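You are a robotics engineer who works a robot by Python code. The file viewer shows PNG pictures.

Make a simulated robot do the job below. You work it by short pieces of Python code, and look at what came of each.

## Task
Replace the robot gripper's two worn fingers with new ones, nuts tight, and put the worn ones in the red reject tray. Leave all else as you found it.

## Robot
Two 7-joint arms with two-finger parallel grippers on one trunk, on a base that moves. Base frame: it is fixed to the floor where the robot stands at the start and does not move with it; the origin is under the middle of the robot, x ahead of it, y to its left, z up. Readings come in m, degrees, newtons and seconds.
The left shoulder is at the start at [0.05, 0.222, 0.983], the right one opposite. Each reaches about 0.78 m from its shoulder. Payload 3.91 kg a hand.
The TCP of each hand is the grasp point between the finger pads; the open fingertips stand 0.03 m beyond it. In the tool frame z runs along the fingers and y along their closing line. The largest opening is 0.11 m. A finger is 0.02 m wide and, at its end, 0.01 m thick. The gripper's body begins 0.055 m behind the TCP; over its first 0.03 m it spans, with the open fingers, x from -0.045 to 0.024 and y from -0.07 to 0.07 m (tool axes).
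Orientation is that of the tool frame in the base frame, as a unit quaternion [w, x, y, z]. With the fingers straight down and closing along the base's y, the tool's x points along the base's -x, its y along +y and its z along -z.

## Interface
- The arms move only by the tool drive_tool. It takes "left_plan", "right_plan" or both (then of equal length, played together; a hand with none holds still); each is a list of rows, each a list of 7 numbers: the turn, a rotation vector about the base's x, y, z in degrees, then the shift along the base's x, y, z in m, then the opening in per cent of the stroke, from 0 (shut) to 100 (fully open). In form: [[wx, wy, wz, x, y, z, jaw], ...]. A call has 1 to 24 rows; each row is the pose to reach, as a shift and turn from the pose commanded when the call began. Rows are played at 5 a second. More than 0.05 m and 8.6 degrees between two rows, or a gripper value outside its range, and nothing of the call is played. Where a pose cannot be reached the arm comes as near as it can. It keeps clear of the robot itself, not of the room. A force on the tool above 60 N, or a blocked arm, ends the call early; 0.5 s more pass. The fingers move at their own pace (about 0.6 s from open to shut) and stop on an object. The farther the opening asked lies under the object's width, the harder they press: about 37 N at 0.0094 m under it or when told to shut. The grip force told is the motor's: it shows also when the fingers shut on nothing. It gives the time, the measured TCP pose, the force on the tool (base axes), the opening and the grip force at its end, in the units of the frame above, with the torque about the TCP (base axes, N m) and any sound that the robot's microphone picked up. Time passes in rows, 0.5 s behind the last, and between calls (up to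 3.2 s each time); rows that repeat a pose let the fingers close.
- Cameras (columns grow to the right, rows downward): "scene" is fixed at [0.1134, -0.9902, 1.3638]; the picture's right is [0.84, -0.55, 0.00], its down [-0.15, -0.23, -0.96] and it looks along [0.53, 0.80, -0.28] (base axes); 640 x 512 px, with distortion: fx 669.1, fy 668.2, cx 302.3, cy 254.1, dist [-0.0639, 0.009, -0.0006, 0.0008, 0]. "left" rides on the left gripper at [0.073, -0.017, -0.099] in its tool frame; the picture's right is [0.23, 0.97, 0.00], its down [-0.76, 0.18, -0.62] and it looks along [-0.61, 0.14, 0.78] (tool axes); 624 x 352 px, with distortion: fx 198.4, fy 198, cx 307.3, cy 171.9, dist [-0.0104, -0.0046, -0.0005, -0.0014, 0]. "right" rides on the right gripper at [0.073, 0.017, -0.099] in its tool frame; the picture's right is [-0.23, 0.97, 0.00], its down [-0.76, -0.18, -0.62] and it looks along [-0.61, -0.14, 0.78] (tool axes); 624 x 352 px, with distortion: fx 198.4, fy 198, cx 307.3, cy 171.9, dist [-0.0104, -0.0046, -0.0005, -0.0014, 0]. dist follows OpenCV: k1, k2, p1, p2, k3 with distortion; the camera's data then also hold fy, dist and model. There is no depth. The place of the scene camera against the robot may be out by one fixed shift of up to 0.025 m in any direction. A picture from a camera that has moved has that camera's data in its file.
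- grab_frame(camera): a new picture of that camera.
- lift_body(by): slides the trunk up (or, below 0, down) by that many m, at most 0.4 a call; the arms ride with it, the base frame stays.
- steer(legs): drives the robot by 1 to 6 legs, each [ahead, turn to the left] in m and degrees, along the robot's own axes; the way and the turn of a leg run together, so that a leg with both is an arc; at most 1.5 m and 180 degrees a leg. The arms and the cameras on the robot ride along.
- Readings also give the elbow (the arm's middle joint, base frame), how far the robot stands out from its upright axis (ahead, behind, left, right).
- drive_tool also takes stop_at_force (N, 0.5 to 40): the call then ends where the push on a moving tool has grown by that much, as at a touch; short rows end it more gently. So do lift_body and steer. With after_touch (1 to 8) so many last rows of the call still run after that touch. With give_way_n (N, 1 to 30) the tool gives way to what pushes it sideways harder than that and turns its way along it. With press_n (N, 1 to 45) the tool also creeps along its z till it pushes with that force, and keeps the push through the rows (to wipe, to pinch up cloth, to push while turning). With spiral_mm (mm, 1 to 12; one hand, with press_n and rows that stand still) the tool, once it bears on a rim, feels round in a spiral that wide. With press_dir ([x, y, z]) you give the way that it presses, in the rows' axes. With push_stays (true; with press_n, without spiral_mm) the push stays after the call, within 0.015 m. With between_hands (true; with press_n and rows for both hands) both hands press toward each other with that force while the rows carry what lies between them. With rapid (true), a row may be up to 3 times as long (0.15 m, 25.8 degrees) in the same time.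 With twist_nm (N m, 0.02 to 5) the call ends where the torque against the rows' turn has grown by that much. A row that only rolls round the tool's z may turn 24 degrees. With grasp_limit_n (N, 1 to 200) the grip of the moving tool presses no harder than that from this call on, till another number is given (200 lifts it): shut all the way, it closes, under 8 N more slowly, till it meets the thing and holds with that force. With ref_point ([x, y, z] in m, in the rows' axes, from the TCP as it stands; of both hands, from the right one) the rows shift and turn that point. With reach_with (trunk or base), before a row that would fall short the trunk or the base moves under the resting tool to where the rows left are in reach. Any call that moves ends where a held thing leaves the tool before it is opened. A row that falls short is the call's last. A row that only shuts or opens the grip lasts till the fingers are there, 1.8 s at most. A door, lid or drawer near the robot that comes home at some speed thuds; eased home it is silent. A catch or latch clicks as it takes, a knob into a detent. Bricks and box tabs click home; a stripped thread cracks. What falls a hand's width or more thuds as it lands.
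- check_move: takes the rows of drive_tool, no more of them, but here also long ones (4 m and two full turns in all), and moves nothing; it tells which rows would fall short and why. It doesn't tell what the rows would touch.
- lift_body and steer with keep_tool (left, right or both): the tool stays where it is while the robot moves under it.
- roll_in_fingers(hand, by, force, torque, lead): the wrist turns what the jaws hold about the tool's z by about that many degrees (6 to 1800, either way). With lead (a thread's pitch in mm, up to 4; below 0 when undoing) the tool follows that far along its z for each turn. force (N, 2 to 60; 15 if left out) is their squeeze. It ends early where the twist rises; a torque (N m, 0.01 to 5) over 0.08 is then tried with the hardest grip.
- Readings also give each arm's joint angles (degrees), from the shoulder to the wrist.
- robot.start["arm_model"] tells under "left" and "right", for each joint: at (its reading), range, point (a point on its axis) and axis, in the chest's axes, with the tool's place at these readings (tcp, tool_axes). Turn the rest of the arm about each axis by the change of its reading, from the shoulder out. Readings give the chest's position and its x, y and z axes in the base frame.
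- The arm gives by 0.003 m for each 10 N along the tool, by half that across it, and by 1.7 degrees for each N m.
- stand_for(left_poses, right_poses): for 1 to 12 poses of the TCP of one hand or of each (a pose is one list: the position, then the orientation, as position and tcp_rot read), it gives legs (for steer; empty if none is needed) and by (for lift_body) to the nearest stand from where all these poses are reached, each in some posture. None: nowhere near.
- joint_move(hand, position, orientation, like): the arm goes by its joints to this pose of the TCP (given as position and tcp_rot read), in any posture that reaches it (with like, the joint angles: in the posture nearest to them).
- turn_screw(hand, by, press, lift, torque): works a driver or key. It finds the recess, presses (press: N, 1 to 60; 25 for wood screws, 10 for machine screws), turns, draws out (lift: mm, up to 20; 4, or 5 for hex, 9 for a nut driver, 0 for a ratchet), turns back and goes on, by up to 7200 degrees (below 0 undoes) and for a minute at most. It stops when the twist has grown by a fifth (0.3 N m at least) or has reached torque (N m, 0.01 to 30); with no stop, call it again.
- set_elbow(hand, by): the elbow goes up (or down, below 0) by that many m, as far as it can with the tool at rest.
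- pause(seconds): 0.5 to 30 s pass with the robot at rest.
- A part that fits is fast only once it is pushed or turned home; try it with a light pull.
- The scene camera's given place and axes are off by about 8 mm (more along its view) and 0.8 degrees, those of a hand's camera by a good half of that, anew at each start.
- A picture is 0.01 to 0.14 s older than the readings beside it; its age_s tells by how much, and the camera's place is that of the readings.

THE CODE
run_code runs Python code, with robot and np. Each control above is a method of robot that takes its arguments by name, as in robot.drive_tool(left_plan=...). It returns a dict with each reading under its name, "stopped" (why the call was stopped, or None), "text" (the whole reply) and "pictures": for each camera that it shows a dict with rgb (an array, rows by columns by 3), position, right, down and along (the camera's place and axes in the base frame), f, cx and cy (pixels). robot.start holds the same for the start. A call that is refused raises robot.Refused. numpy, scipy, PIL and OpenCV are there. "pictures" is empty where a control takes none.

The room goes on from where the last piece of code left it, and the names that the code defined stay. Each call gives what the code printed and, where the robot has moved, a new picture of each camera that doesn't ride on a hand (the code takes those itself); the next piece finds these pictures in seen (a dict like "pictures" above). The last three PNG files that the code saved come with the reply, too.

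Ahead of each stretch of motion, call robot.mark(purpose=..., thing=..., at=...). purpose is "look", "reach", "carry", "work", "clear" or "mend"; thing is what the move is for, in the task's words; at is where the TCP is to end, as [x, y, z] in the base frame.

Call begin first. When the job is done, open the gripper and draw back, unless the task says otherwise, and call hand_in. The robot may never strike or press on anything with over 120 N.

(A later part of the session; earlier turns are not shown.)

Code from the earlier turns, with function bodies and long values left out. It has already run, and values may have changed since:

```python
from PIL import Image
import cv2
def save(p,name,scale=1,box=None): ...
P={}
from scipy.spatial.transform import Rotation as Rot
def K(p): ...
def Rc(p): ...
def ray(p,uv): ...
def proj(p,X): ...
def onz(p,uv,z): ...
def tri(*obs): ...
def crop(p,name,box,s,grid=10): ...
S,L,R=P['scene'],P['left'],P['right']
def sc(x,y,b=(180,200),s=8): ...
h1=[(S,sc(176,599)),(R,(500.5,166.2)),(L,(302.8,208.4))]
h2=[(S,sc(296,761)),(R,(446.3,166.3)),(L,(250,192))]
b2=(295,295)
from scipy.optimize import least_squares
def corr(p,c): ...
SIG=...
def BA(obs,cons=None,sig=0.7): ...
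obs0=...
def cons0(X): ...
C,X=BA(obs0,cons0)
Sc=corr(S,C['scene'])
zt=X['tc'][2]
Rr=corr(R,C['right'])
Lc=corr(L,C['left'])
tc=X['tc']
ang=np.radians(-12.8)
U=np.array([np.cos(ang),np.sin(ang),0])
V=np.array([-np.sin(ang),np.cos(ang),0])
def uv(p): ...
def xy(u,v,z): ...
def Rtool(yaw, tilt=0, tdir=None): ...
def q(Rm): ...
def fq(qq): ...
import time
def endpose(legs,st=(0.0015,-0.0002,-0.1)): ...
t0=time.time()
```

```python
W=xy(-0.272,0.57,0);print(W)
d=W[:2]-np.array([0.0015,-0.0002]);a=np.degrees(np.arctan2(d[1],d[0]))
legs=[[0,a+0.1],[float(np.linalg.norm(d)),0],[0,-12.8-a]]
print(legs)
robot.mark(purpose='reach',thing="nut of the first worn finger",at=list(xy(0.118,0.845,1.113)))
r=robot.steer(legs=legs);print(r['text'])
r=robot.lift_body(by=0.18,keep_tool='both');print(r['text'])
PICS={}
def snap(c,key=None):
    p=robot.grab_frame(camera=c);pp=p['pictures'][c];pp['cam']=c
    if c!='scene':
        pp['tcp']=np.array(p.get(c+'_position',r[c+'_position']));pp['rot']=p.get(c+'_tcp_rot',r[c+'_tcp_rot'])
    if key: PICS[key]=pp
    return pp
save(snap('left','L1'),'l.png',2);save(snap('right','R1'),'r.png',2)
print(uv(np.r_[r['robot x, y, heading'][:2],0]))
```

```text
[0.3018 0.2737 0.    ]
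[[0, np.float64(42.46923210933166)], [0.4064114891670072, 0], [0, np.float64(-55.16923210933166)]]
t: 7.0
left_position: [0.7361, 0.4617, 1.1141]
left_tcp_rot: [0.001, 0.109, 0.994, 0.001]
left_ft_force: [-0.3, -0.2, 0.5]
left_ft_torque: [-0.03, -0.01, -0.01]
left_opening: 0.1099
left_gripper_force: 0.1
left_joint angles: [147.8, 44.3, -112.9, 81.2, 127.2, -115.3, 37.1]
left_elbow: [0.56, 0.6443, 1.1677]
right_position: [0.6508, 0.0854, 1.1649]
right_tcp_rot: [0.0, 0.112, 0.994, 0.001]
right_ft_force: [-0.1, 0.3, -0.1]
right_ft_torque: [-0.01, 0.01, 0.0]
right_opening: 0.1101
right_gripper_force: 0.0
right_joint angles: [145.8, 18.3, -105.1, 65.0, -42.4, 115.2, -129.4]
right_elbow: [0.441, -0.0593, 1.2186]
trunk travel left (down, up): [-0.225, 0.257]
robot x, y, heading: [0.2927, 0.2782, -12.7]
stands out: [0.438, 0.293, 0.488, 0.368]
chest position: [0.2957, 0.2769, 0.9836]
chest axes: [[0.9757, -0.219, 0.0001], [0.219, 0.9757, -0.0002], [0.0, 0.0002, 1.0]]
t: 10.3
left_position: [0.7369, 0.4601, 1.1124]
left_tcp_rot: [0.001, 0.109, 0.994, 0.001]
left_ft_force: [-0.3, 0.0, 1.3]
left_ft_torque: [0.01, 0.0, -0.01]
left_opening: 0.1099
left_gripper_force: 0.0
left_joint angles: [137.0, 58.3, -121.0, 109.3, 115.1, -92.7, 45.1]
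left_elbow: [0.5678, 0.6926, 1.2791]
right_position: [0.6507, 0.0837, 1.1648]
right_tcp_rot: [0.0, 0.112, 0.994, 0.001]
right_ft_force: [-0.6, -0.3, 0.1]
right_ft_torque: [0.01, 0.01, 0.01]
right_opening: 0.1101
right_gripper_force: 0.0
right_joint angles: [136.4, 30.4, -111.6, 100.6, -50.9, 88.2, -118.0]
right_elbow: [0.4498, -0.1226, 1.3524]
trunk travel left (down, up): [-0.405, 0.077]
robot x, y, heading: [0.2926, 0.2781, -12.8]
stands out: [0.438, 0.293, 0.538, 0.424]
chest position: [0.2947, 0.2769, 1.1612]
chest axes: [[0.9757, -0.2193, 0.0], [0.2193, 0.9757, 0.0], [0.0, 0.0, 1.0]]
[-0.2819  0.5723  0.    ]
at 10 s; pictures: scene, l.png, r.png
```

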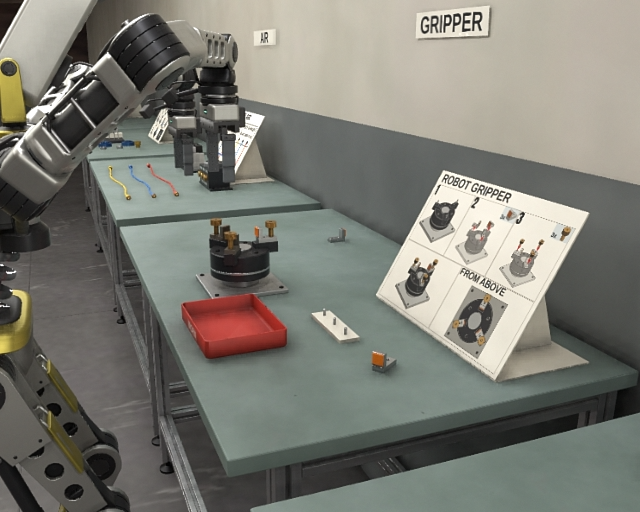

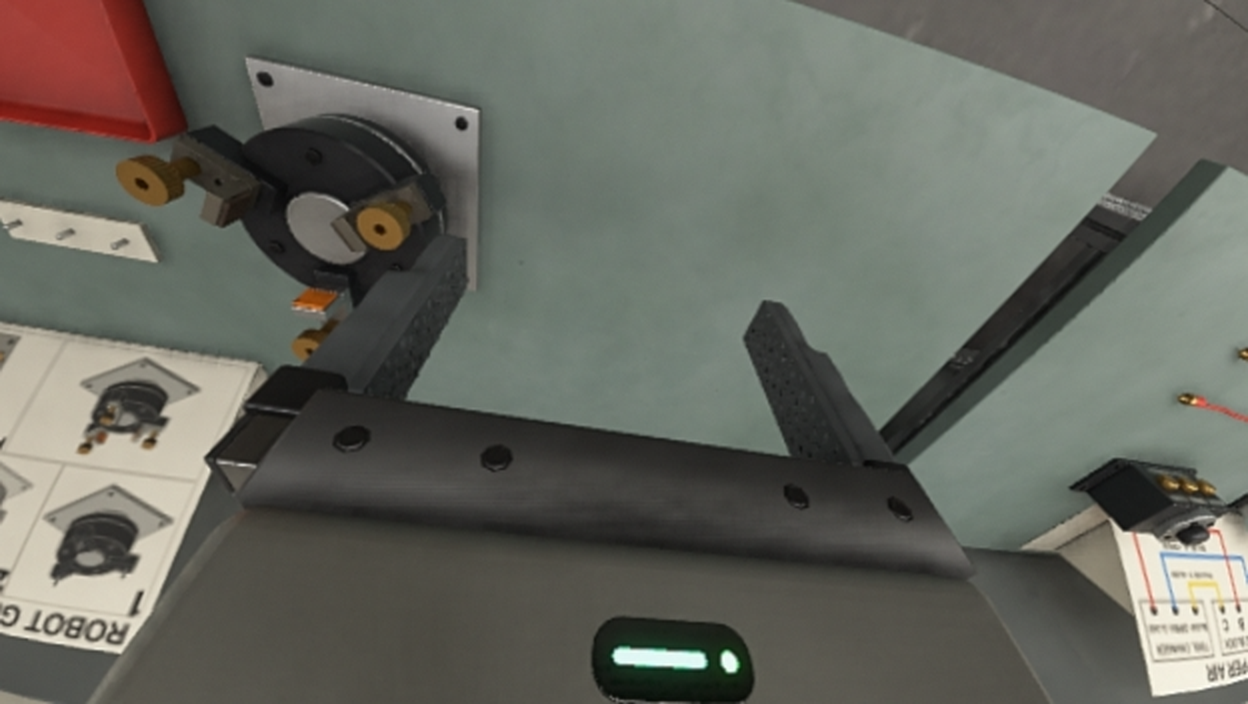

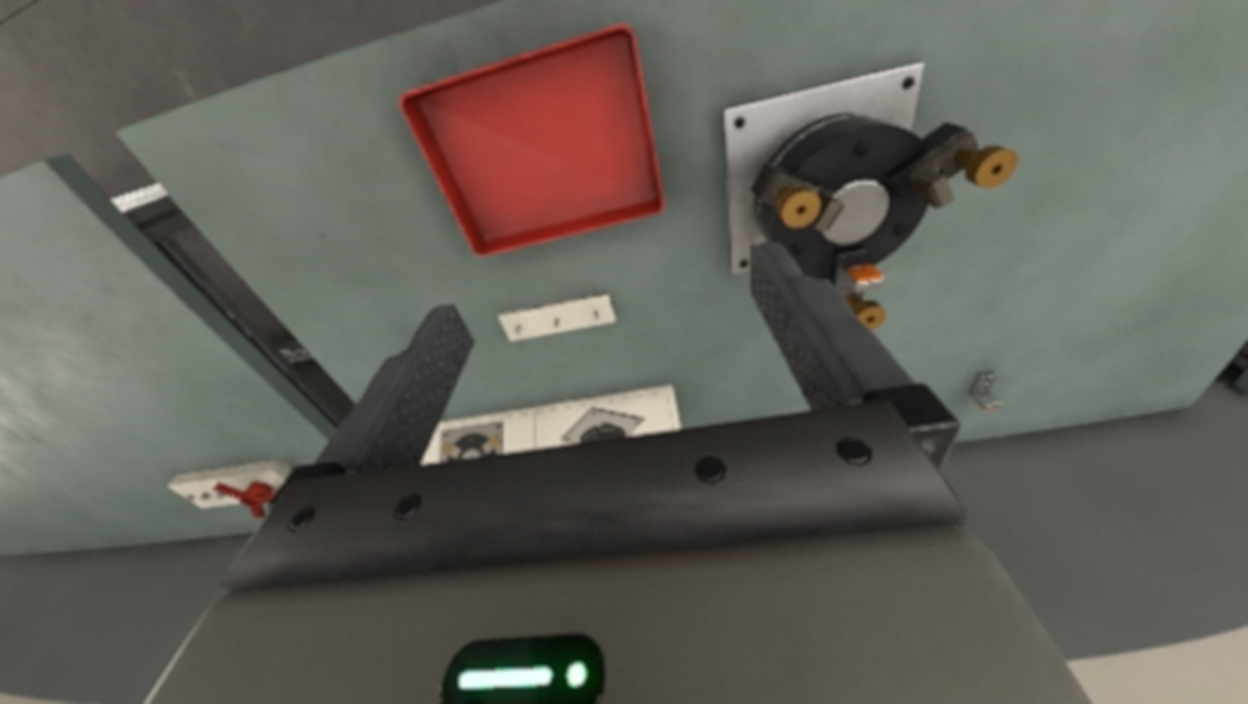

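```python
def snap(c,key=None,n=4):
    acc=[]
    for i in range(n):
        p=robot.grab_frame(camera=c);pp=p['pictures'][c];acc.append(pp['rgb'].astype(float))
    pp=dict(pp);pp['cam']=c;pp['rgb']=np.round(np.mean(acc,0)).astype(np.uint8)
    if c!='scene':
        pp['tcp']=np.array(p.get(c+'_position',r[c+'_position']));pp['rot']=p.get(c+'_tcp_rot',r[c+'_tcp_rot'])
    if key: PICS[key]=pp
    return pp
print(robot.grab_frame(camera='left').keys())
L1=snap('left','L1');R1=snap('right','R1')
def crop(p,name,box,s,grid=10,gam=1,pts=None,lines=None):
    from PIL import ImageDraw
    a=p['rgb'][box[1]:box[3],box[0]:box[2]]
    a=(255*(a/255.)**gam).astype(np.uint8)
    im=Image.fromarray(cv2.resize(a,None,fx=s,fy=s,interpolation=cv2.INTER_CUBIC))
    d=ImageDraw.Draw(im)
    T=lambda u,v:((u-box[0]+.5)*s,(v-box[1]+.5)*s)
    for u in range((box[0]//grid+1)*grid,box[2],grid):
        x=(u-box[0]+.5)*s; d.line([(x,0),(x,8)],fill=(255,255,0)); d.text((x+2,8),str(u),fill=(255,255,0))
    for v in range((box[1]//grid+1)*grid,box[3],grid):
        y=(v-box[1]+.5)*s; d.line([(0,y),(8,y)],fill=(255,255,0)); d.text((10,y-5),str(v),fill=(255,255,0))
    if pts is not None:
        for u,v in pts:
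            x,y=T(u,v);d.line([(x-4,y),(x+4,y)],fill=(0,255,255));d.line([(x,y-4),(x,y+4)],fill=(0,255,255))
    if lines is not None:
        for l in lines: d.line([T(*a) for a in l],fill=(0,255,255))
    im.save(name)
crop(L1,'a.png',(50,20,250,190),6,gam=.7)
crop(R1,'b.png',(350,20,520,215),6,gam=.7)
print(L1['position'],L1['tcp'],R1['position'],R1['tcp'])
```

```text
dict_keys(['stopped', 'text', 'taken', 'pictures'])
[0.661  0.4602 1.2115] [0.7369 0.4601 1.1124] [0.582  0.1173 1.2632] [0.6507 0.0837 1.1648]
at 10 s; pictures: a.png, b.png
```

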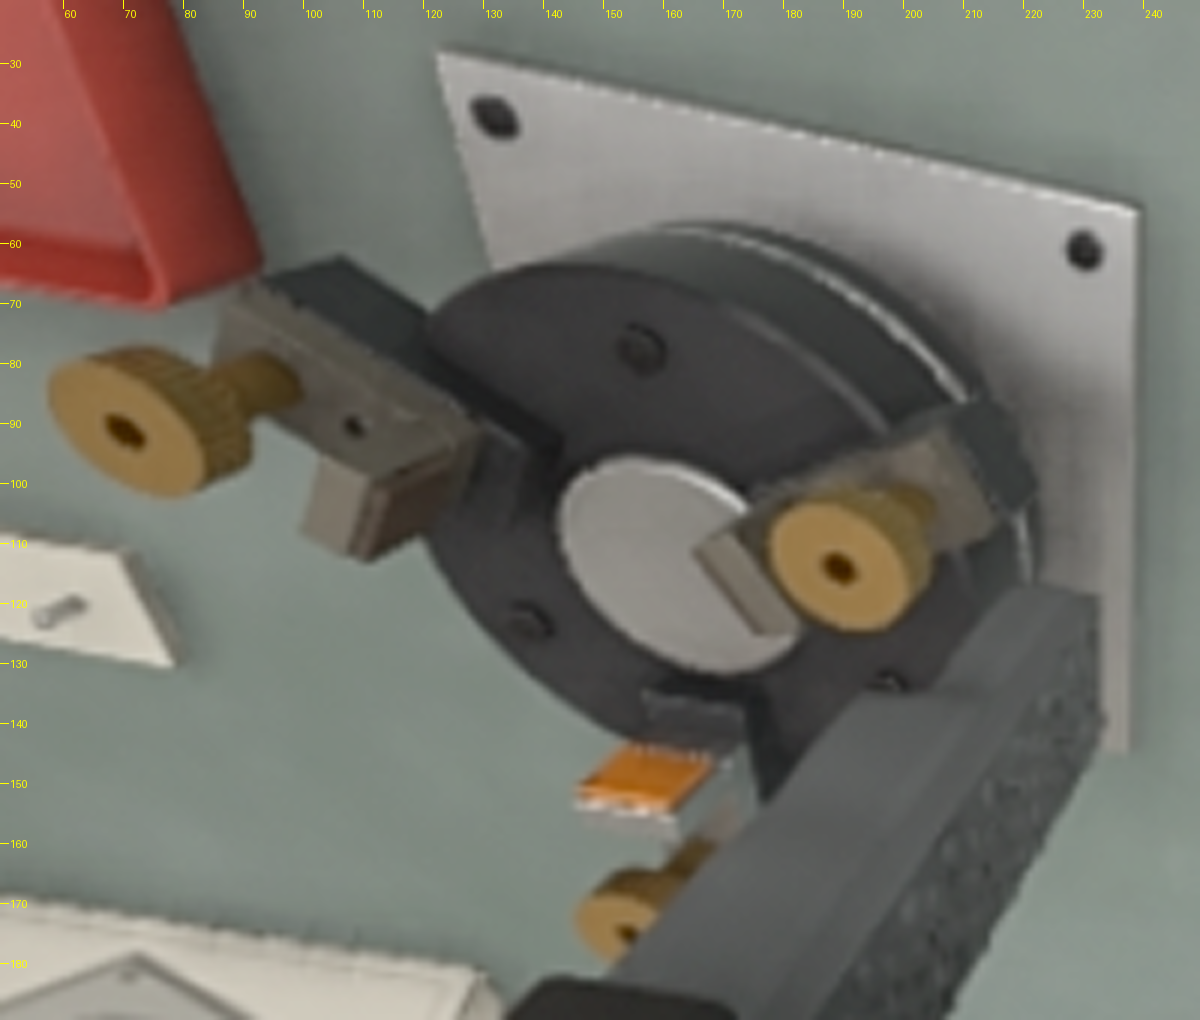

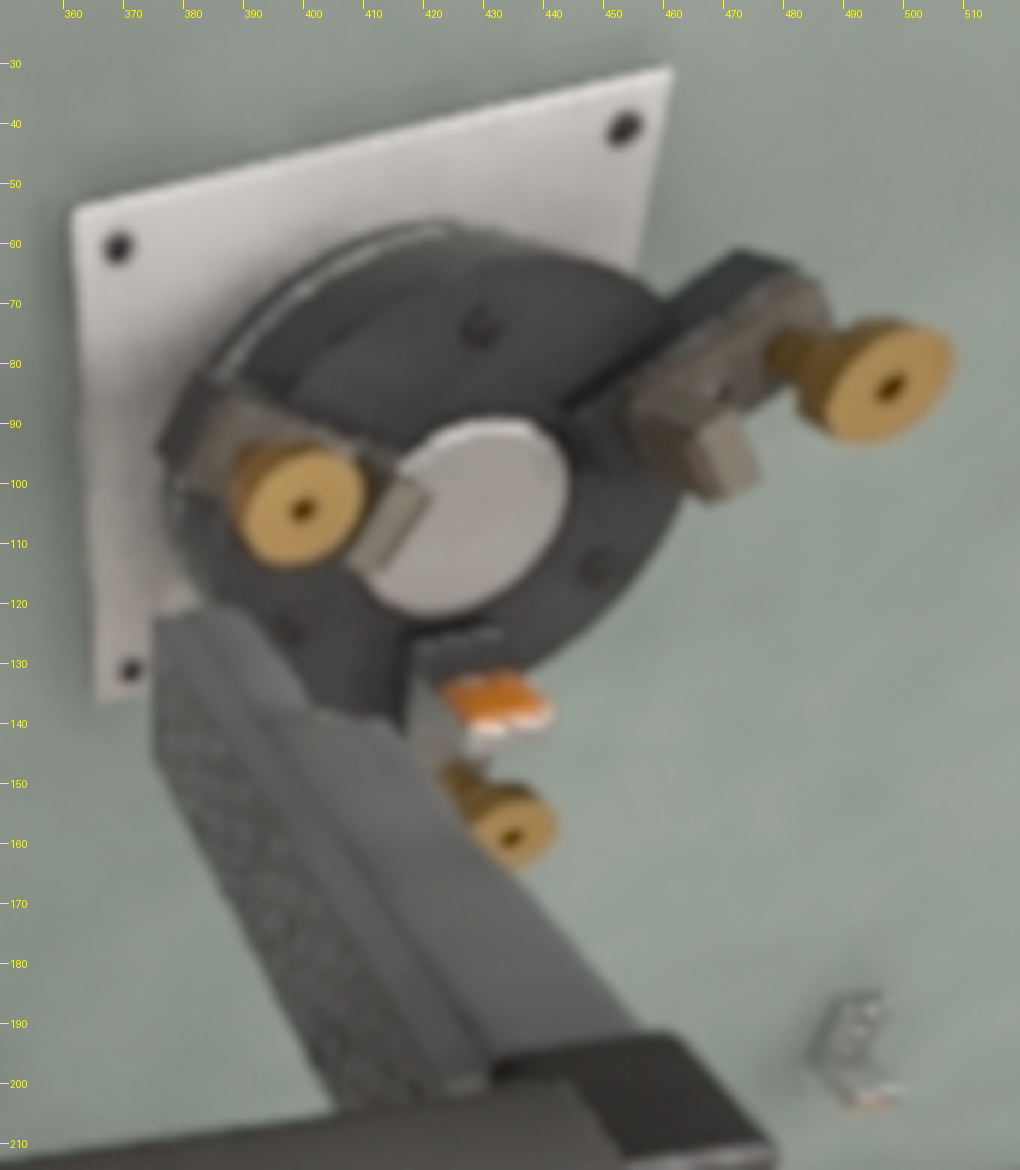

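```python
def dark(p,uv0,rad=4,ch=None):
    g=p['rgb'].astype(float);g=g.mean(2) if ch is None else g[...,ch]
    u,v=uv0
    for it in range(4):
        x0,y0=int(round(u)),int(round(v));n=int(np.ceil(rad))+1
        w=g[y0-n:y0+n+1,x0-n:x0+n+1];yy,xx=np.mgrid[y0-n:y0+n+1,x0-n:x0+n+1]
        rr=np.hypot(xx-u,yy-v);bg=np.median(w[(rr>rad-1)&(rr<=rad+.5)]);lo=w[rr<=rad].min()
        m=np.clip((bg-w)/(bg-lo)-.3,0,None)*(rr<=rad)
        u,v=(m*xx).sum()/m.sum(),(m*yy).sum()/m.sum()
    return (round(u,2),round(v,2))
def BA(obs,cons=None,sig=0.4,verbose=True,init=None):
    names=list(obs)
    X0=np.array([init[n] if init and n in init else tri(*[o[:2] for o in obs[n]])[0] for n in names])
    cams=['scene','left','right'];pics=[]
    for n in names:
        for o in obs[n]:
            if not any(o[0] is x for x in pics): pics.append(o[0])
    idx={n:i for i,n in enumerate(names)}
    per=[[(idx[n],o[1],o[2] if len(o)>2 else sig) for n in names for o in obs[n] if o[0] is p] for p in pics]
    per=[(np.array([a[0] for a in l]),np.array([a[1] for a in l],float),np.array([a[2] for a in l])[:,None]) for l in per]
    ps=np.r_[[np.radians(.12)]*3,[.0008]*3];npic=len(pics)
    def un(x): return {c:x[6*i:6*i+6] for i,c in enumerate(cams)},x[18:18+6*npic].reshape(-1,6),x[18+6*npic:].reshape(-1,3)
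    def f(x):
        C,D,Xa=un(x);r=[C[c]/SIG[c] for c in cams]
        for p,d,(ii,uu,ss) in zip(pics,D,per):
            r.append(d/ps*(100 if p['cam']=='scene' else 1))
            r.append(((proj(corr(p,C[p['cam']]+d),Xa[ii])-uu)/ss).ravel())
        if cons: r.append(np.array(cons(dict(zip(names,Xa)),C),float).ravel())
        return np.concatenate(r)
    s=least_squares(f,np.r_[np.zeros(18+6*npic),X0.ravel()],x_scale=0.01,loss='soft_l1',f_scale=2)
    C,D,Xa=un(s.x);X=dict(zip(names,Xa))
    for p,d in zip(pics,D): p['d']=d
    cov=np.linalg.inv(s.jac.T@s.jac);sd=np.sqrt(np.diag(cov))
    if verbose:
        for n in names: print(n,X[n],[np.round(proj(corr(o[0],C[o[0]['cam']]+o[0]['d']),X[n])[0]-o[1],1).tolist() for o in obs[n]])
    for i,c in enumerate(cams): print(c,np.degrees(C[c][:3]),C[c][3:]*1000,'sd',np.round(np.degrees(sd[6*i:6*i+3]),2),np.round(sd[6*i+3:6*i+6]*1000,1))
    return C,X
def cp(p): return corr(p,C[p['cam']]+p.get('d',0))
obs={k:[(o[0],o[1],o[2] if len(o)>2 else .7) for o in v] for k,v in obs0.items()}
obs['nutB']=[(S,sc(404,264),.8)];obs['h3']=[(S,dark(S,(280.8,286.5),3),.5)]
def add(p,d,rad=None,s=.3):
    for n,u in d.items():
        if rad: u=dark(p,u,rad)
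        obs.setdefault(n,[]).append((p,u,s))
add(L1,{'h2':(132,39),'h1':(230,61.3),'nutB':(70.3,91.4),'nutA':(189.4,114)},5.5)
add(L1,{'nutC':(154.3,175)},None,.7)
add(R1,{'h2':(369,60.7),'h1':(453.5,41),'nutB':(400,104.4),'nutA':(498,84.2)},5)
add(R1,{'h3':(371.3,131.2),'nutC':(434.8,159)},3.5)
add(L1,{'s1':(156.5,77.7),'s2':(138,123.2),'rk2':(69.5,111.3),'tcL':(577.5,66.5)},None,.7)
add(R1,{'s1':(429.5,74.2),'s2':(397.3,125),'tc':(58.5,66),'rk1':(249.3,157.7),'rk2':(304.3,147.5),'f2':(495,202.5)},None,.7)
add(S,{'tcL':(120,227)},None,1.5)
def cons(X,C):
    c=cons0(X)+[(X['nutA'][2]-X['nutB'][2])/.0003,(X['nutA'][2]-X['nutC'][2])/.0003,(X['h3'][2]-X['h1'][2])/.0003,(X['tc'][2]-X['tcL'][2])/.001,(X['s1'][2]-X['s2'][2])/.0003]
    d=lambda a,b:np.linalg.norm(X[a]-X[b])
    c+=[(d('nutA','nutB')-d('nutB','nutC'))/.0003,(d('nutA','nutB')-d('nutA','nutC'))/.0003,(d('h1','h2')-d('h2','h3'))/.0003]
    cen=(X['nutA']+X['nutB']+X['nutC'])/3
    c+=list((cen-(X['h1']+X['h3'])/2)[:2]/.0003)
    return c
C,X=BA(obs,cons)
cen=(X['nutA']+X['nutB']+X['nutC'])/3;print(cen)
for n in 'ABC': d=X['nut'+n]-cen;print(n,np.hypot(*d[:2]),np.degrees(np.arctan2(d[1],d[0])))
```

```text
h1 [0.7214 0.3367 0.8586] [[0.2, 0.2], [-0.1, -0.2], [0.1, 0.3], [-0.1, 0.0], [-0.0, -0.0]]
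h2 [0.6901 0.1959 0.8587] [[0.0, 0.1], [-0.2, -0.2], [0.3, 0.4], [0.0, -0.1], [0.1, -0.0]]
nutA [0.7542 0.3206 0.9897] [[-0.3, -0.0], [0.1, 0.1], [-0.1, 0.0], [-0.0, 0.0]]
nutC [0.8475 0.235  0.9897] [[-0.0, -0.3], [-0.3, 0.0], [0.3, 0.3], [0.0, 0.1]]
rk1 [ 0.7739 -0.1271  0.8546] [[-0.1, 0.2], [0.0, 0.3], [-0.2, -0.0], [0.2, -0.1]]
rk2 [0.8041 0.0089 0.8546] [[-0.1, 0.1], [0.1, 0.2], [-0.1, 0.6], [-0.2, -0.6]]
f1 [ 0.7595 -0.2511  0.8713] [[-0.0, 0.1], [0.1, -0.1], [-0.1, 0.3]]
tc [ 0.4419 -0.3395  0.8478] [[-0.3, -0.0], [0.1, 0.4], [-0.2, 0.3]]
tr1 [ 0.5478 -0.056   0.8829] [[0.9, -0.0], [1.2, -0.3], [-0.3, -0.7]]
tr2 [0.5854 0.1326 0.8829] [[0.3, -0.3], [-0.0, -0.5]]
tr3 [ 0.6875 -0.0846  0.8829] [[-0.2, 0.3], [-0.1, -0.1], [-0.0, 0.6]]
brd [ 0.8916 -0.3854  0.8495] [[0.2, -0.1], [0.3, -0.8]]
f2 [1.1926 0.4301 0.8807] [[-0.3, 0.4], [-0.2, 0.5], [0.1, 0.4]]
speck [ 0.6059 -0.243   0.8479] [[-0.0, 0.0], [0.1, 0.1]]
nutB [0.7267 0.1969 0.9898] [[-0.4, -0.4], [0.1, -0.1], [-0.0, -0.0]]
h3 [0.8309 0.1651 0.8586] [[0.2, -0.1], [-0.0, 0.1]]
s1 [0.7271 0.2613 0.9337] [[0.2, -0.1], [-0.2, 0.0]]
s2 [0.7918 0.202  0.9336] [[-0.2, 0.2], [0.2, -0.2]]
tcL [0.7207 0.9263 0.8478] [[-0.1, 0.0], [-0.9, -0.5]]
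scene [ 0.729   0.2429 -0.1528] [17.7577 21.3229 -9.7767] sd [0.21 0.22 0.2 ] [5.7 6.  7.2]
left [ 0.3198  0.0971 -0.3282] [-2.3503  0.9732 -1.166 ] sd [0.19 0.21 0.2 ] [3.5 3.  3. ]
right [-0.0724 -0.34    0.4777] [ 4.9747 -1.0226 -0.0598] sd [0.17 0.17 0.2 ] [3.3 2.9 2.9]
[0.7761 0.2509 0.9897]
A 0.07316344211229732 107.46251342660811
B 0.07313897421259322 -132.5140073802786
C 0.07312524922082868 -12.542351788943574
at 10 s; pictures: none, as the robot has not moved
```

```python
def toolcam(c,cc=None):
    p=robot.start
    P0=P[c];Rt=fq(p[c+'_tcp_rot']).as_matrix()
    o=dict(P0);s=-1 if c=='left' else 1
    o['position']=np.array([.073,s*.017,-.099])
    o['right'],o['down'],o['along']=(Rc(P0)@Rt)
    return o
for c,p in (('left',L1),('right',R1)):
    Rt=fq(p['rot']).as_matrix();print(c,Rt.T@(p['position']-p['tcp']),Rc(p)@Rt)
    print(Rc(toolcam(c)), fq(robot.start[c+'_tcp_rot']).as_matrix().T@(P[c]['position']-np.array(robot.start[c+'_position'])))
tips=np.array([[x,y,.03] for x in(-.01,.01) for y in(-.065,-.055,.055,.065)])
crop(L1,'a.png',(170,100,460,240),4,gam=.6,pts=proj(corr(toolcam('left'),C['left']),tips))
crop(R1,'b.png',(170,100,460,240),4,gam=.6,pts=proj(corr(toolcam('right'),C['right']),tips))
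```

```text
left [ 0.0739 -0.0161 -0.0993] [[ 0.2252  0.9743  0.0018]
 [-0.764   0.1777 -0.6203]
 [-0.6047  0.1383  0.7845]]
[[ 0.2276  0.9738 -0.0022]
 [-0.7616  0.1765 -0.6235]
 [-0.6069  0.1437  0.7818]] [ 0.0737 -0.0176 -0.0974]
right [ 0.0745  0.0177 -0.0983] [[-0.227   0.9739  0.0005]
 [-0.7616 -0.1772 -0.6233]
 [-0.607  -0.1418  0.782 ]]
[[-0.23    0.9732  0.0022]
 [-0.7603 -0.1784 -0.6247]
 [-0.6075 -0.1455  0.7809]] [ 0.0728  0.0174 -0.0985]
at 10 s; pictures: a.png, b.png
```

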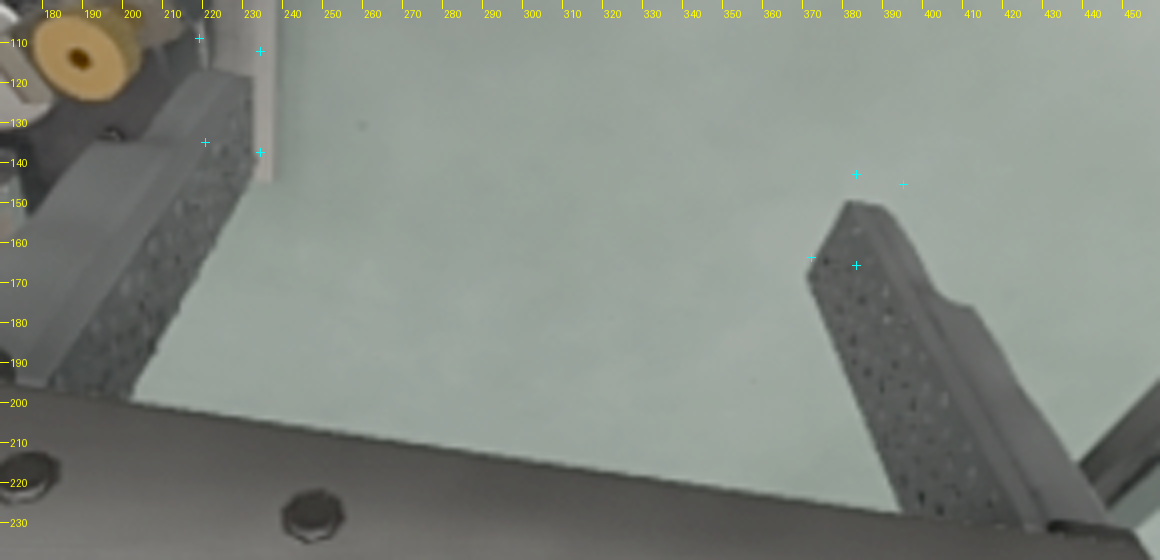

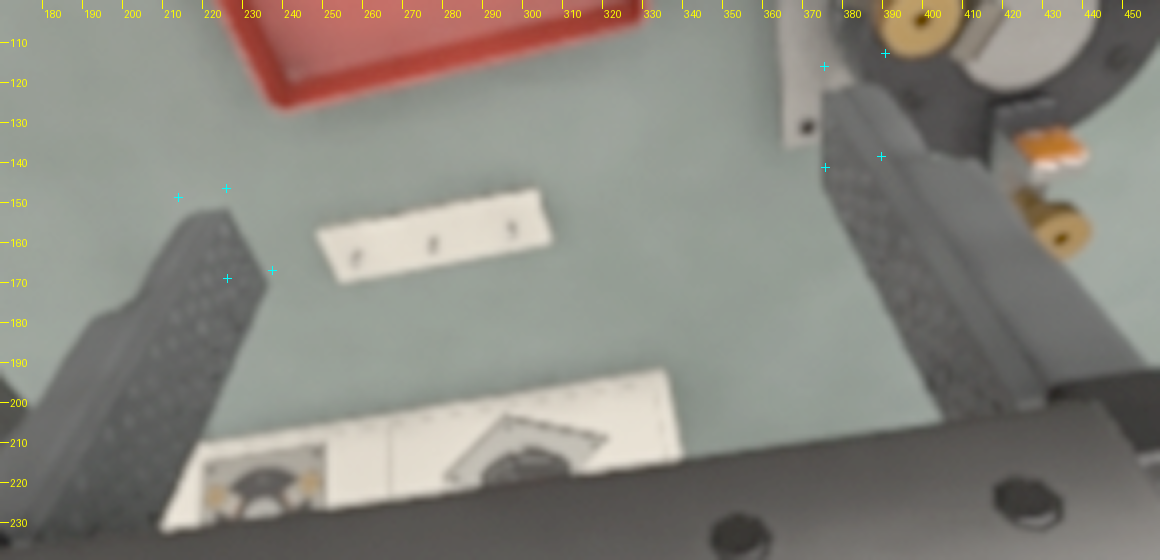

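```python
cl=lambda x,y:sc(x,y,(50,20),6);cr=lambda x,y:sc(x,y,(350,20),6)
def rad(Xp,n):
    e=X['nut'+n]-cen;e[2]=0;e/=np.linalg.norm(e);t=np.array([-e[1],e[0],0]);d=Xp-X['nut'+n];return np.round(np.array([d@e,d@t,d[2]])*1000,1)
for nm,n,a,b in [('Btop','B',(337,506),(391,525)),('Atop','A',(740,587),(720,454)),('Ctop','C',(628,818),(508,738)),('Bc1','B',(372,480),(430,489)),('Bc2','B',(326,458),(403,477)),('Bplate','B',(235,290),(228,398))]:
    Xp,e=tri((cp(L1),cl(*a)),(cp(R1),cr(*b)));print(nm,rad(Xp,n),e)
cmd={h:[np.array(r[h+'_position']),Rtool(-12.7),100.] for h in('left','right')}
def ease(n): 
    t=np.arange(1,n+1)/n;return t
def mkrows(h,way,n=None,vmax=.042,wmax=7.8):
    # way: list of (pos, yaw-or-Rot, jaw); corners are rounded; returns rows
    p0,R0,j0=cmd[h];pts=[np.r_[0,0,0,0,0,0,j0]]
    for p,Rw,j in way:
        if Rw is None: w=pts[-1][:3]
        elif isinstance(Rw,Rot): w=(Rw*R0.inv()).as_rotvec(degrees=True)
        else: w=np.array(Rw,float)
        pts.append(np.r_[w,np.array(p)-p0,pts[-1][6] if j is None else j])
    pts=np.array(pts)
    for it in range(3):
        if len(pts)<3: break
        new=[pts[0]]
        for i in range(1,len(pts)-1):
            new+=[.8*pts[i]+.2*pts[i-1],.8*pts[i]+.2*pts[i+1]]
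        pts=np.array(new+[pts[-1]])
    d=np.diff(pts,axis=0);c=np.maximum(np.maximum(np.linalg.norm(d[:,:3],axis=1)/wmax,np.linalg.norm(d[:,3:6],axis=1)/vmax),1e-6)
    s=np.r_[0,np.cumsum(c)]
    if n is None: n=int(np.ceil(s[-1]))+1
    w=np.ones(n)
    if n>=3: w[0]=w[-1]=.5
    t=np.cumsum(w)/w.sum()*s[-1]
    return np.array([np.interp(t,s,pts[:,k]) for k in range(7)]).T
def plan(left=None,right=None,n=None,**k):
    ws={h:w for h,w in(('left',left),('right',right)) if w}
    if n is None: n=max(len(mkrows(h,w,**k)) for h,w in ws.items())
    return {h+'_plan':mkrows(h,w,n,**k).tolist() for h,w in ws.items()}
def show(r,hs=('left','right')):
    print('t',r['t'],'stopped:',r['stopped'])
    for h in hs:
        e=np.array(r[h+'_position'])-cmd[h][0];er=(fq(r[h+'_tcp_rot'])*cmd[h][1].inv()).as_rotvec(degrees=True)
        print(h,r[h+'_position'],'err mm',np.round(e*1000,1),'deg',np.round(er,2),'F',r[h+'_ft_force'],'T',r[h+'_ft_torque'],'open',r[h+'_opening'],'grip',r[h+'_gripper_force'],'J',r[h+'_joint angles'])
    known=('t:','left_','right_','trunk travel','robot x','stands out','chest')
    for l in r['text'].split('\n'):
        if not l.startswith(known) or 'mean' in l: print('>>',l)
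def drive(pl,**kw):
    global r
    r=robot.drive_tool(**pl,**kw)
    hs=[k[:-5] for k in pl]
    for h in hs:
        row=np.array(pl[h+'_plan'][-1])
        if r['stopped']: cmd[h]=[np.array(r[h+'_position']),fq(r[h+'_tcp_rot']),row[6]]
        else: cmd[h]=[cmd[h][0]+row[3:6],Rot.from_rotvec(row[:3],degrees=True)*cmd[h][1],row[6]]
    show(r,hs);return r
def go(left=None,right=None,n=None,vmax=.042,wmax=7.8,**kw): return drive(plan(left,right,n,vmax=vmax,wmax=wmax),**kw)
nB=X['nutB'].copy()
pl=plan(left=[(np.r_[nB[:2]+[0,.03],1.10],Rtool(-65),45),(np.r_[nB[:2],1.055],Rtool(-73),40)],right=[(xy(.2,.30,1.09),Rtool(-110),45)])
print(len(pl['left_plan']));print(robot.check_move(**pl)['text'])
```

```text
Btop [-28.1  -1.2 -10. ] [0.0, 0.0]
Atop [-29.3   1.4 -10.9] [0.0009, 0.0009]
Ctop [-27.3  -0.3 -10.8] [0.0003, 0.0003]
Bc1 [-32.  -11.4 -10.5] [0.0, 0.0]
Bc2 [-24.2 -11.4 -10. ] [0.0007, 0.0007]
Bplate [ 12.3 -10.8 -38.8] [0.0004, 0.0004]
14
every row is in reach
at 10 s; pictures: scene
```

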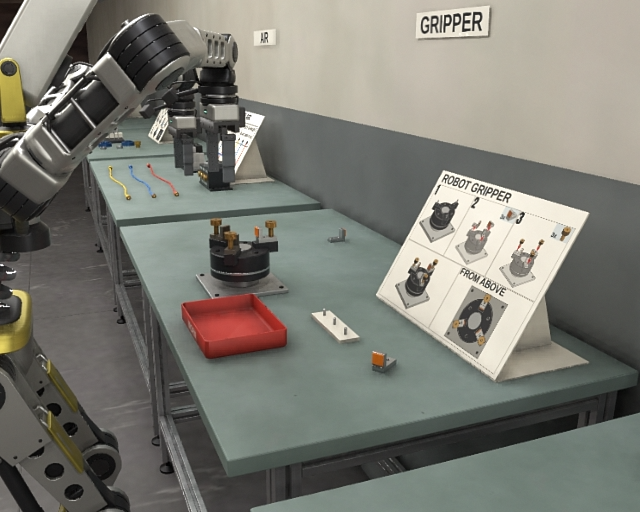

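```python
robot.mark(purpose='reach',thing="nut of the first worn finger",at=[nB[0],nB[1],1.012])
drive(pl)
L2=snap('left','L2');R2=snap('right','R2')
save(L2,'l.png',2);save(R2,'r.png',2)
```

```text
t 13.7 stopped: None
left [0.725, 0.1969, 1.0575] err mm [-1.7 -0.   2.5] deg [ 0.25 -0.04 -0.07] F [0.2, 0.1, 0.1] T [-0.01, -0.01, -0.05] open 0.0436 grip 0.2 J [115.5, 14.2, -107.3, 88.8, 115.3, -80.9, 8.3]
right [0.7031, -0.093, 1.0912] err mm [0.9 1.2 1.2] deg [-0.23  0.12 -0.04] F [0.1, 0.1, -0.1] T [0.0, -0.03, 0.02] open 0.0491 grip 0.0 J [128.2, 44.7, -124.3, 88.4, -63.7, 86.2, -48.1]
>> left joints allow a turn about the tool's z of: [180.0, -190.0]
>> right joints allow a turn about the tool's z of: [220.0, -120.0]
at 14 s; pictures: scene, l.png, r.png
```

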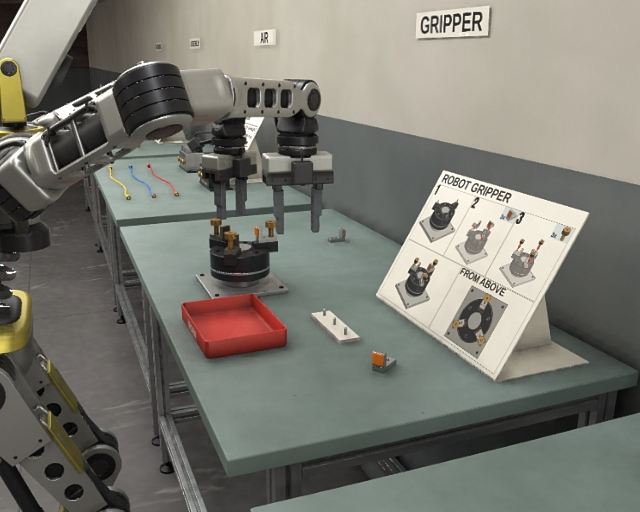

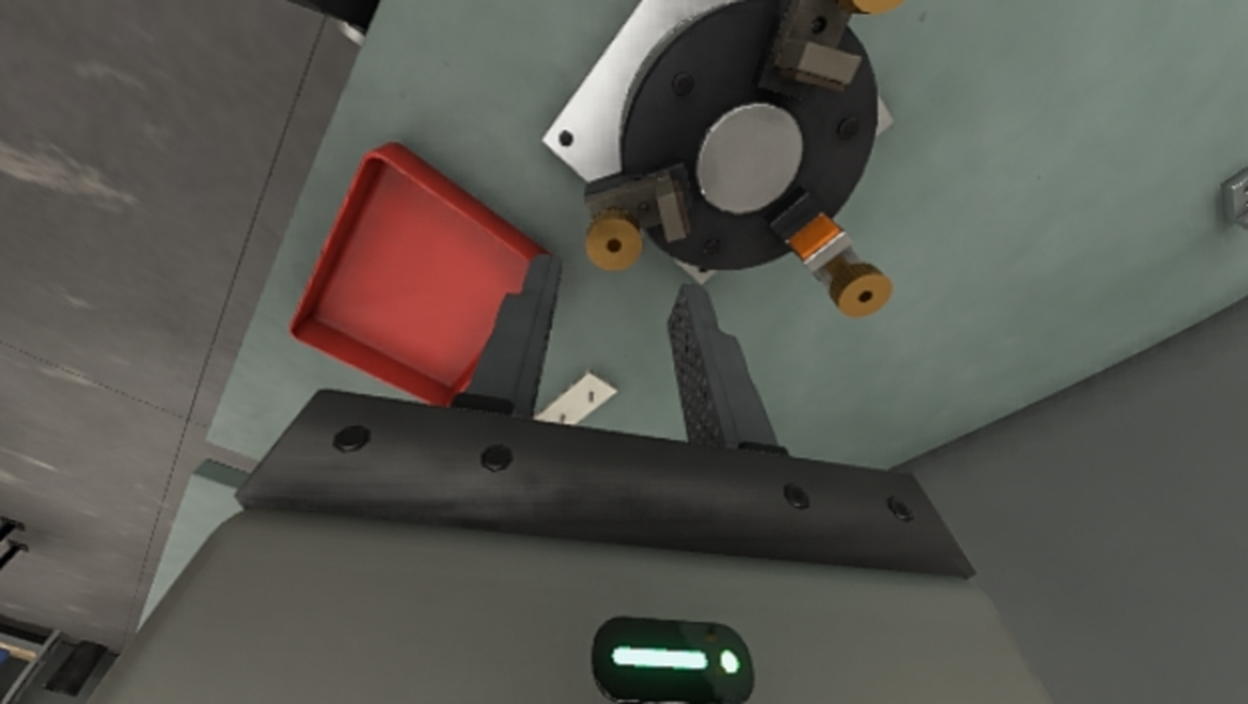

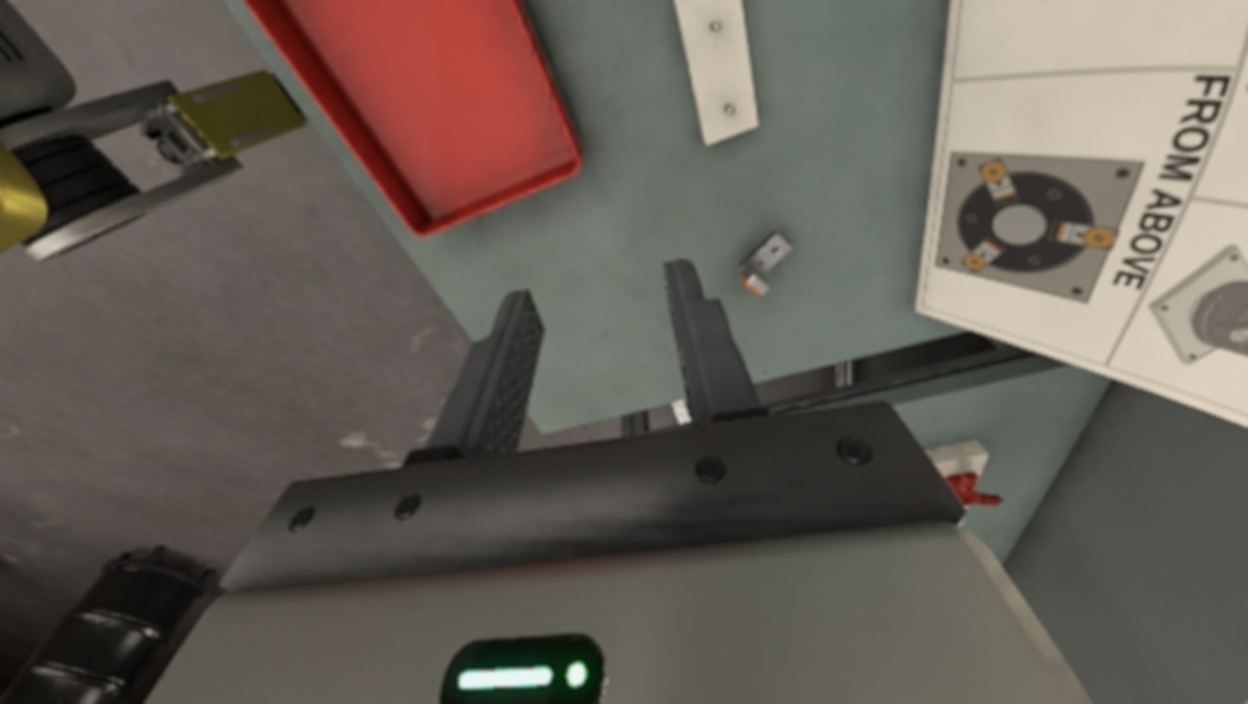

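```python
S2=snap('scene','S2',8)
crop(L2,'a.png',(255,0,460,170),6,gam=.7)
crop(R2,'b.png',(255,0,480,225),5,gam=.9)
crop(S2,'c.png',(195,170,335,260),9,gam=.7)
```

```text
at 14 s; pictures: a.png, b.png, c.png
```

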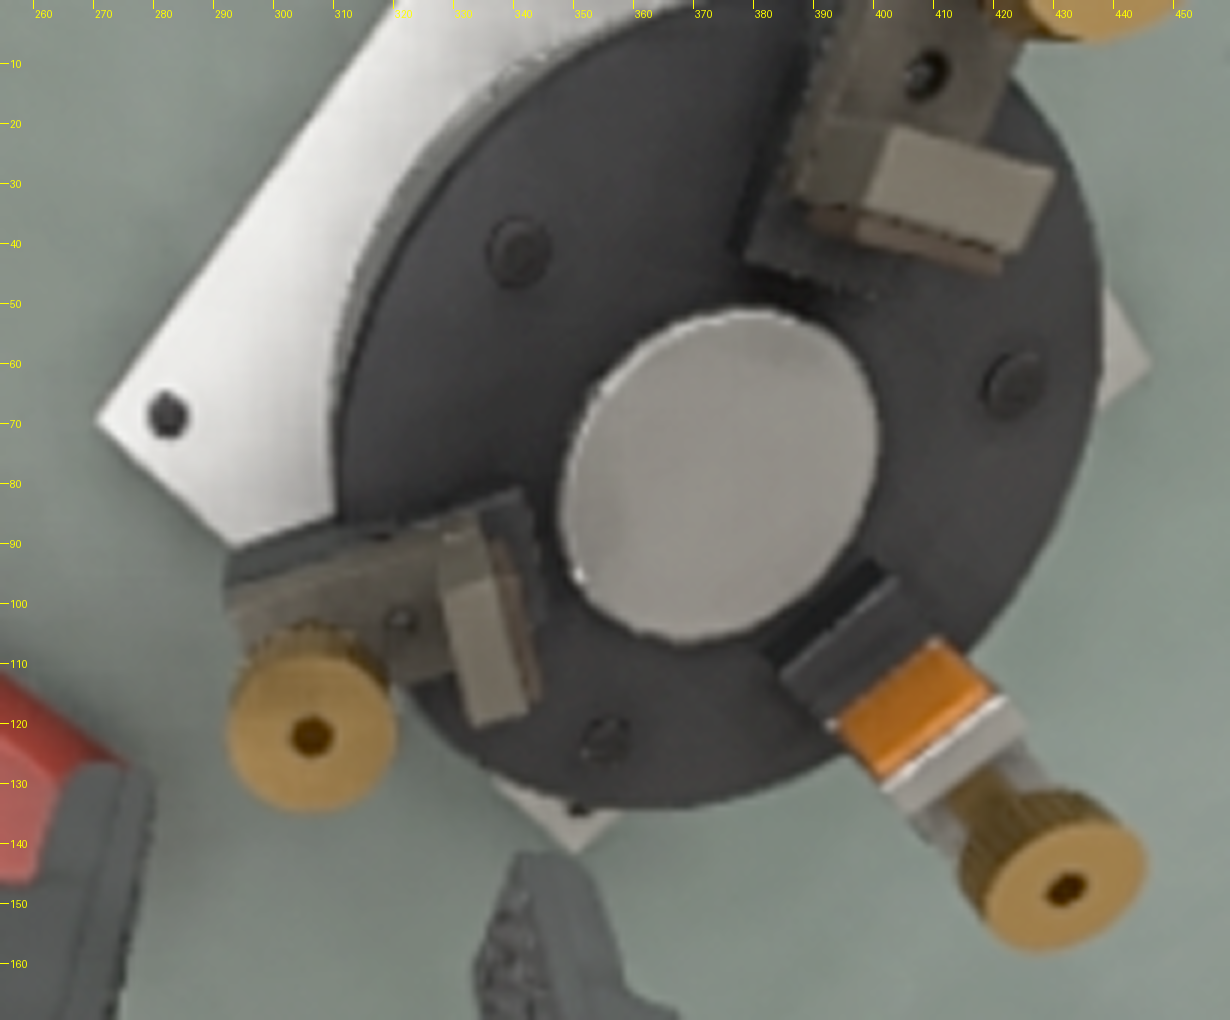

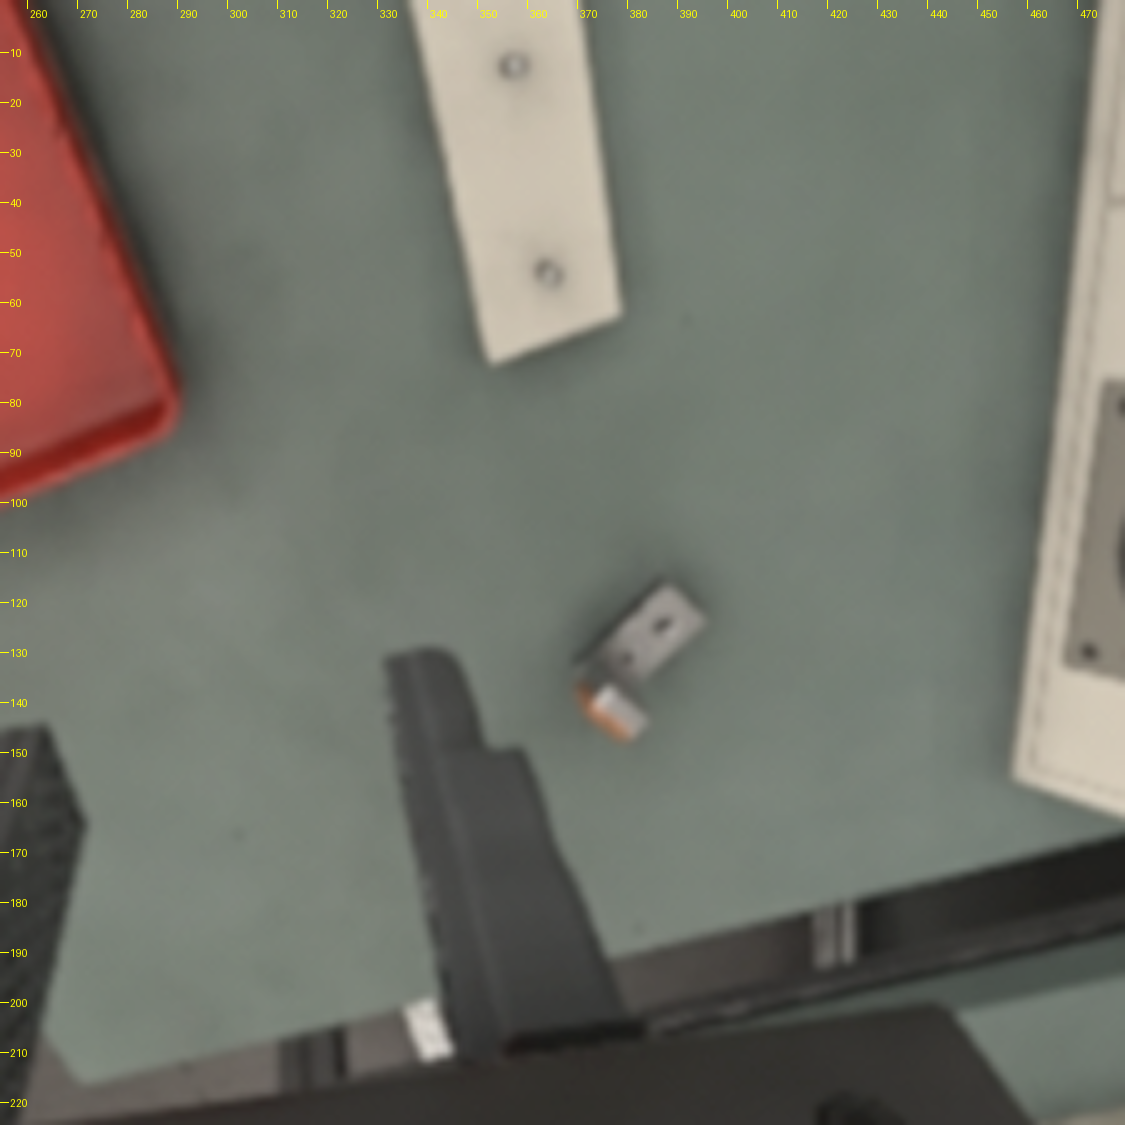

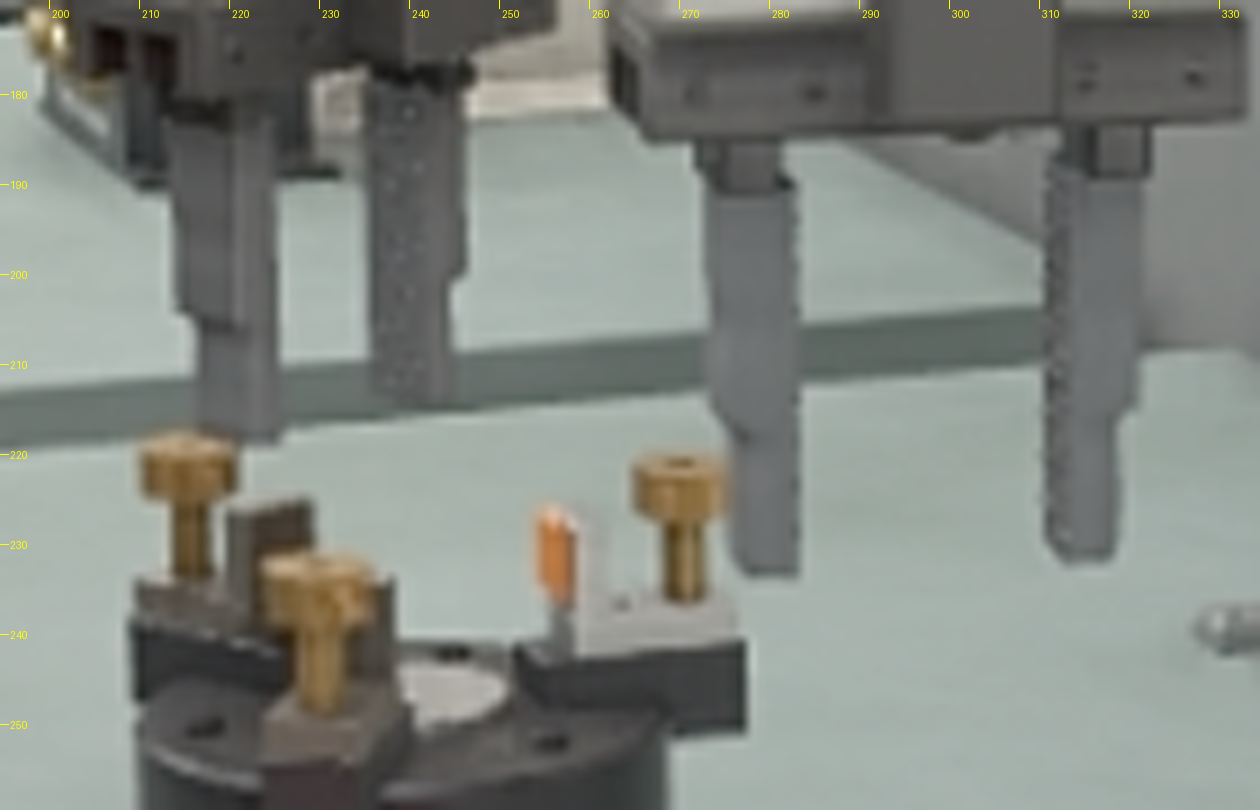

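```python
PICS['L0']=L;PICS['R0']=R
for p,h in((L,'left'),(R,'right')): p['tcp']=np.array(robot.start[h+'_position']);p['rot']=robot.start[h+'_tcp_rot']
def nomcam():
    ps=[];Rs=[];M=np.diag([1,-1,1.])
    for k,p in PICS.items():
        if p['cam']=='scene':continue
        Rt=fq(p['rot']).as_matrix();a=Rt.T@(p['position']-p['tcp']);B=Rc(p)@Rt
        if p['cam']=='right': a=M@a;B=np.diag([-1,1,1.])@B@M
        ps.append(a);Rs.append(B)
    return np.mean(ps,0),Rot.from_matrix(Rs).mean().as_matrix(),np.std(ps,0)
print(nomcam())
a_=np.array([.0733,-.0172,-.0987]);al=np.array([-.6072,.1428,.7816]);al/=np.linalg.norm(al)
ri=np.array([al[1],-al[0],0]);ri/=np.linalg.norm(ri);do=np.cross(al,ri);print(ri,do)
def toolcam(c):
    o=dict(P[c]);M=np.diag([1,-1,1.])
    if c=='left': o['position']=a_;o['right'],o['down'],o['along']=ri,do,al
    else: o['position']=M@a_;o['right'],o['down'],o['along']=-(M@ri),M@do,M@al
    return o
TC={c:toolcam(c) for c in('left','right')}
crop(L2,'a.png',(110,110,500,300),3,gam=.5)
crop(R2,'b.png',(100,110,490,300),3,gam=.5)
crop(L2,'c.png',(255,115,375,225),9,gam=.5)
```

```text
(array([ 0.0736, -0.0168, -0.0983]), array([[ 0.2272,  0.9739, -0.0006],
       [-0.7616,  0.1773, -0.6234],
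       [-0.607 ,  0.142 ,  0.7819]]), array([0.0007, 0.0008, 0.0007]))
[0.2289 0.9734 0.    ] [-0.7608  0.1789 -0.6238]
at 14 s; pictures: a.png, b.png, c.png
```

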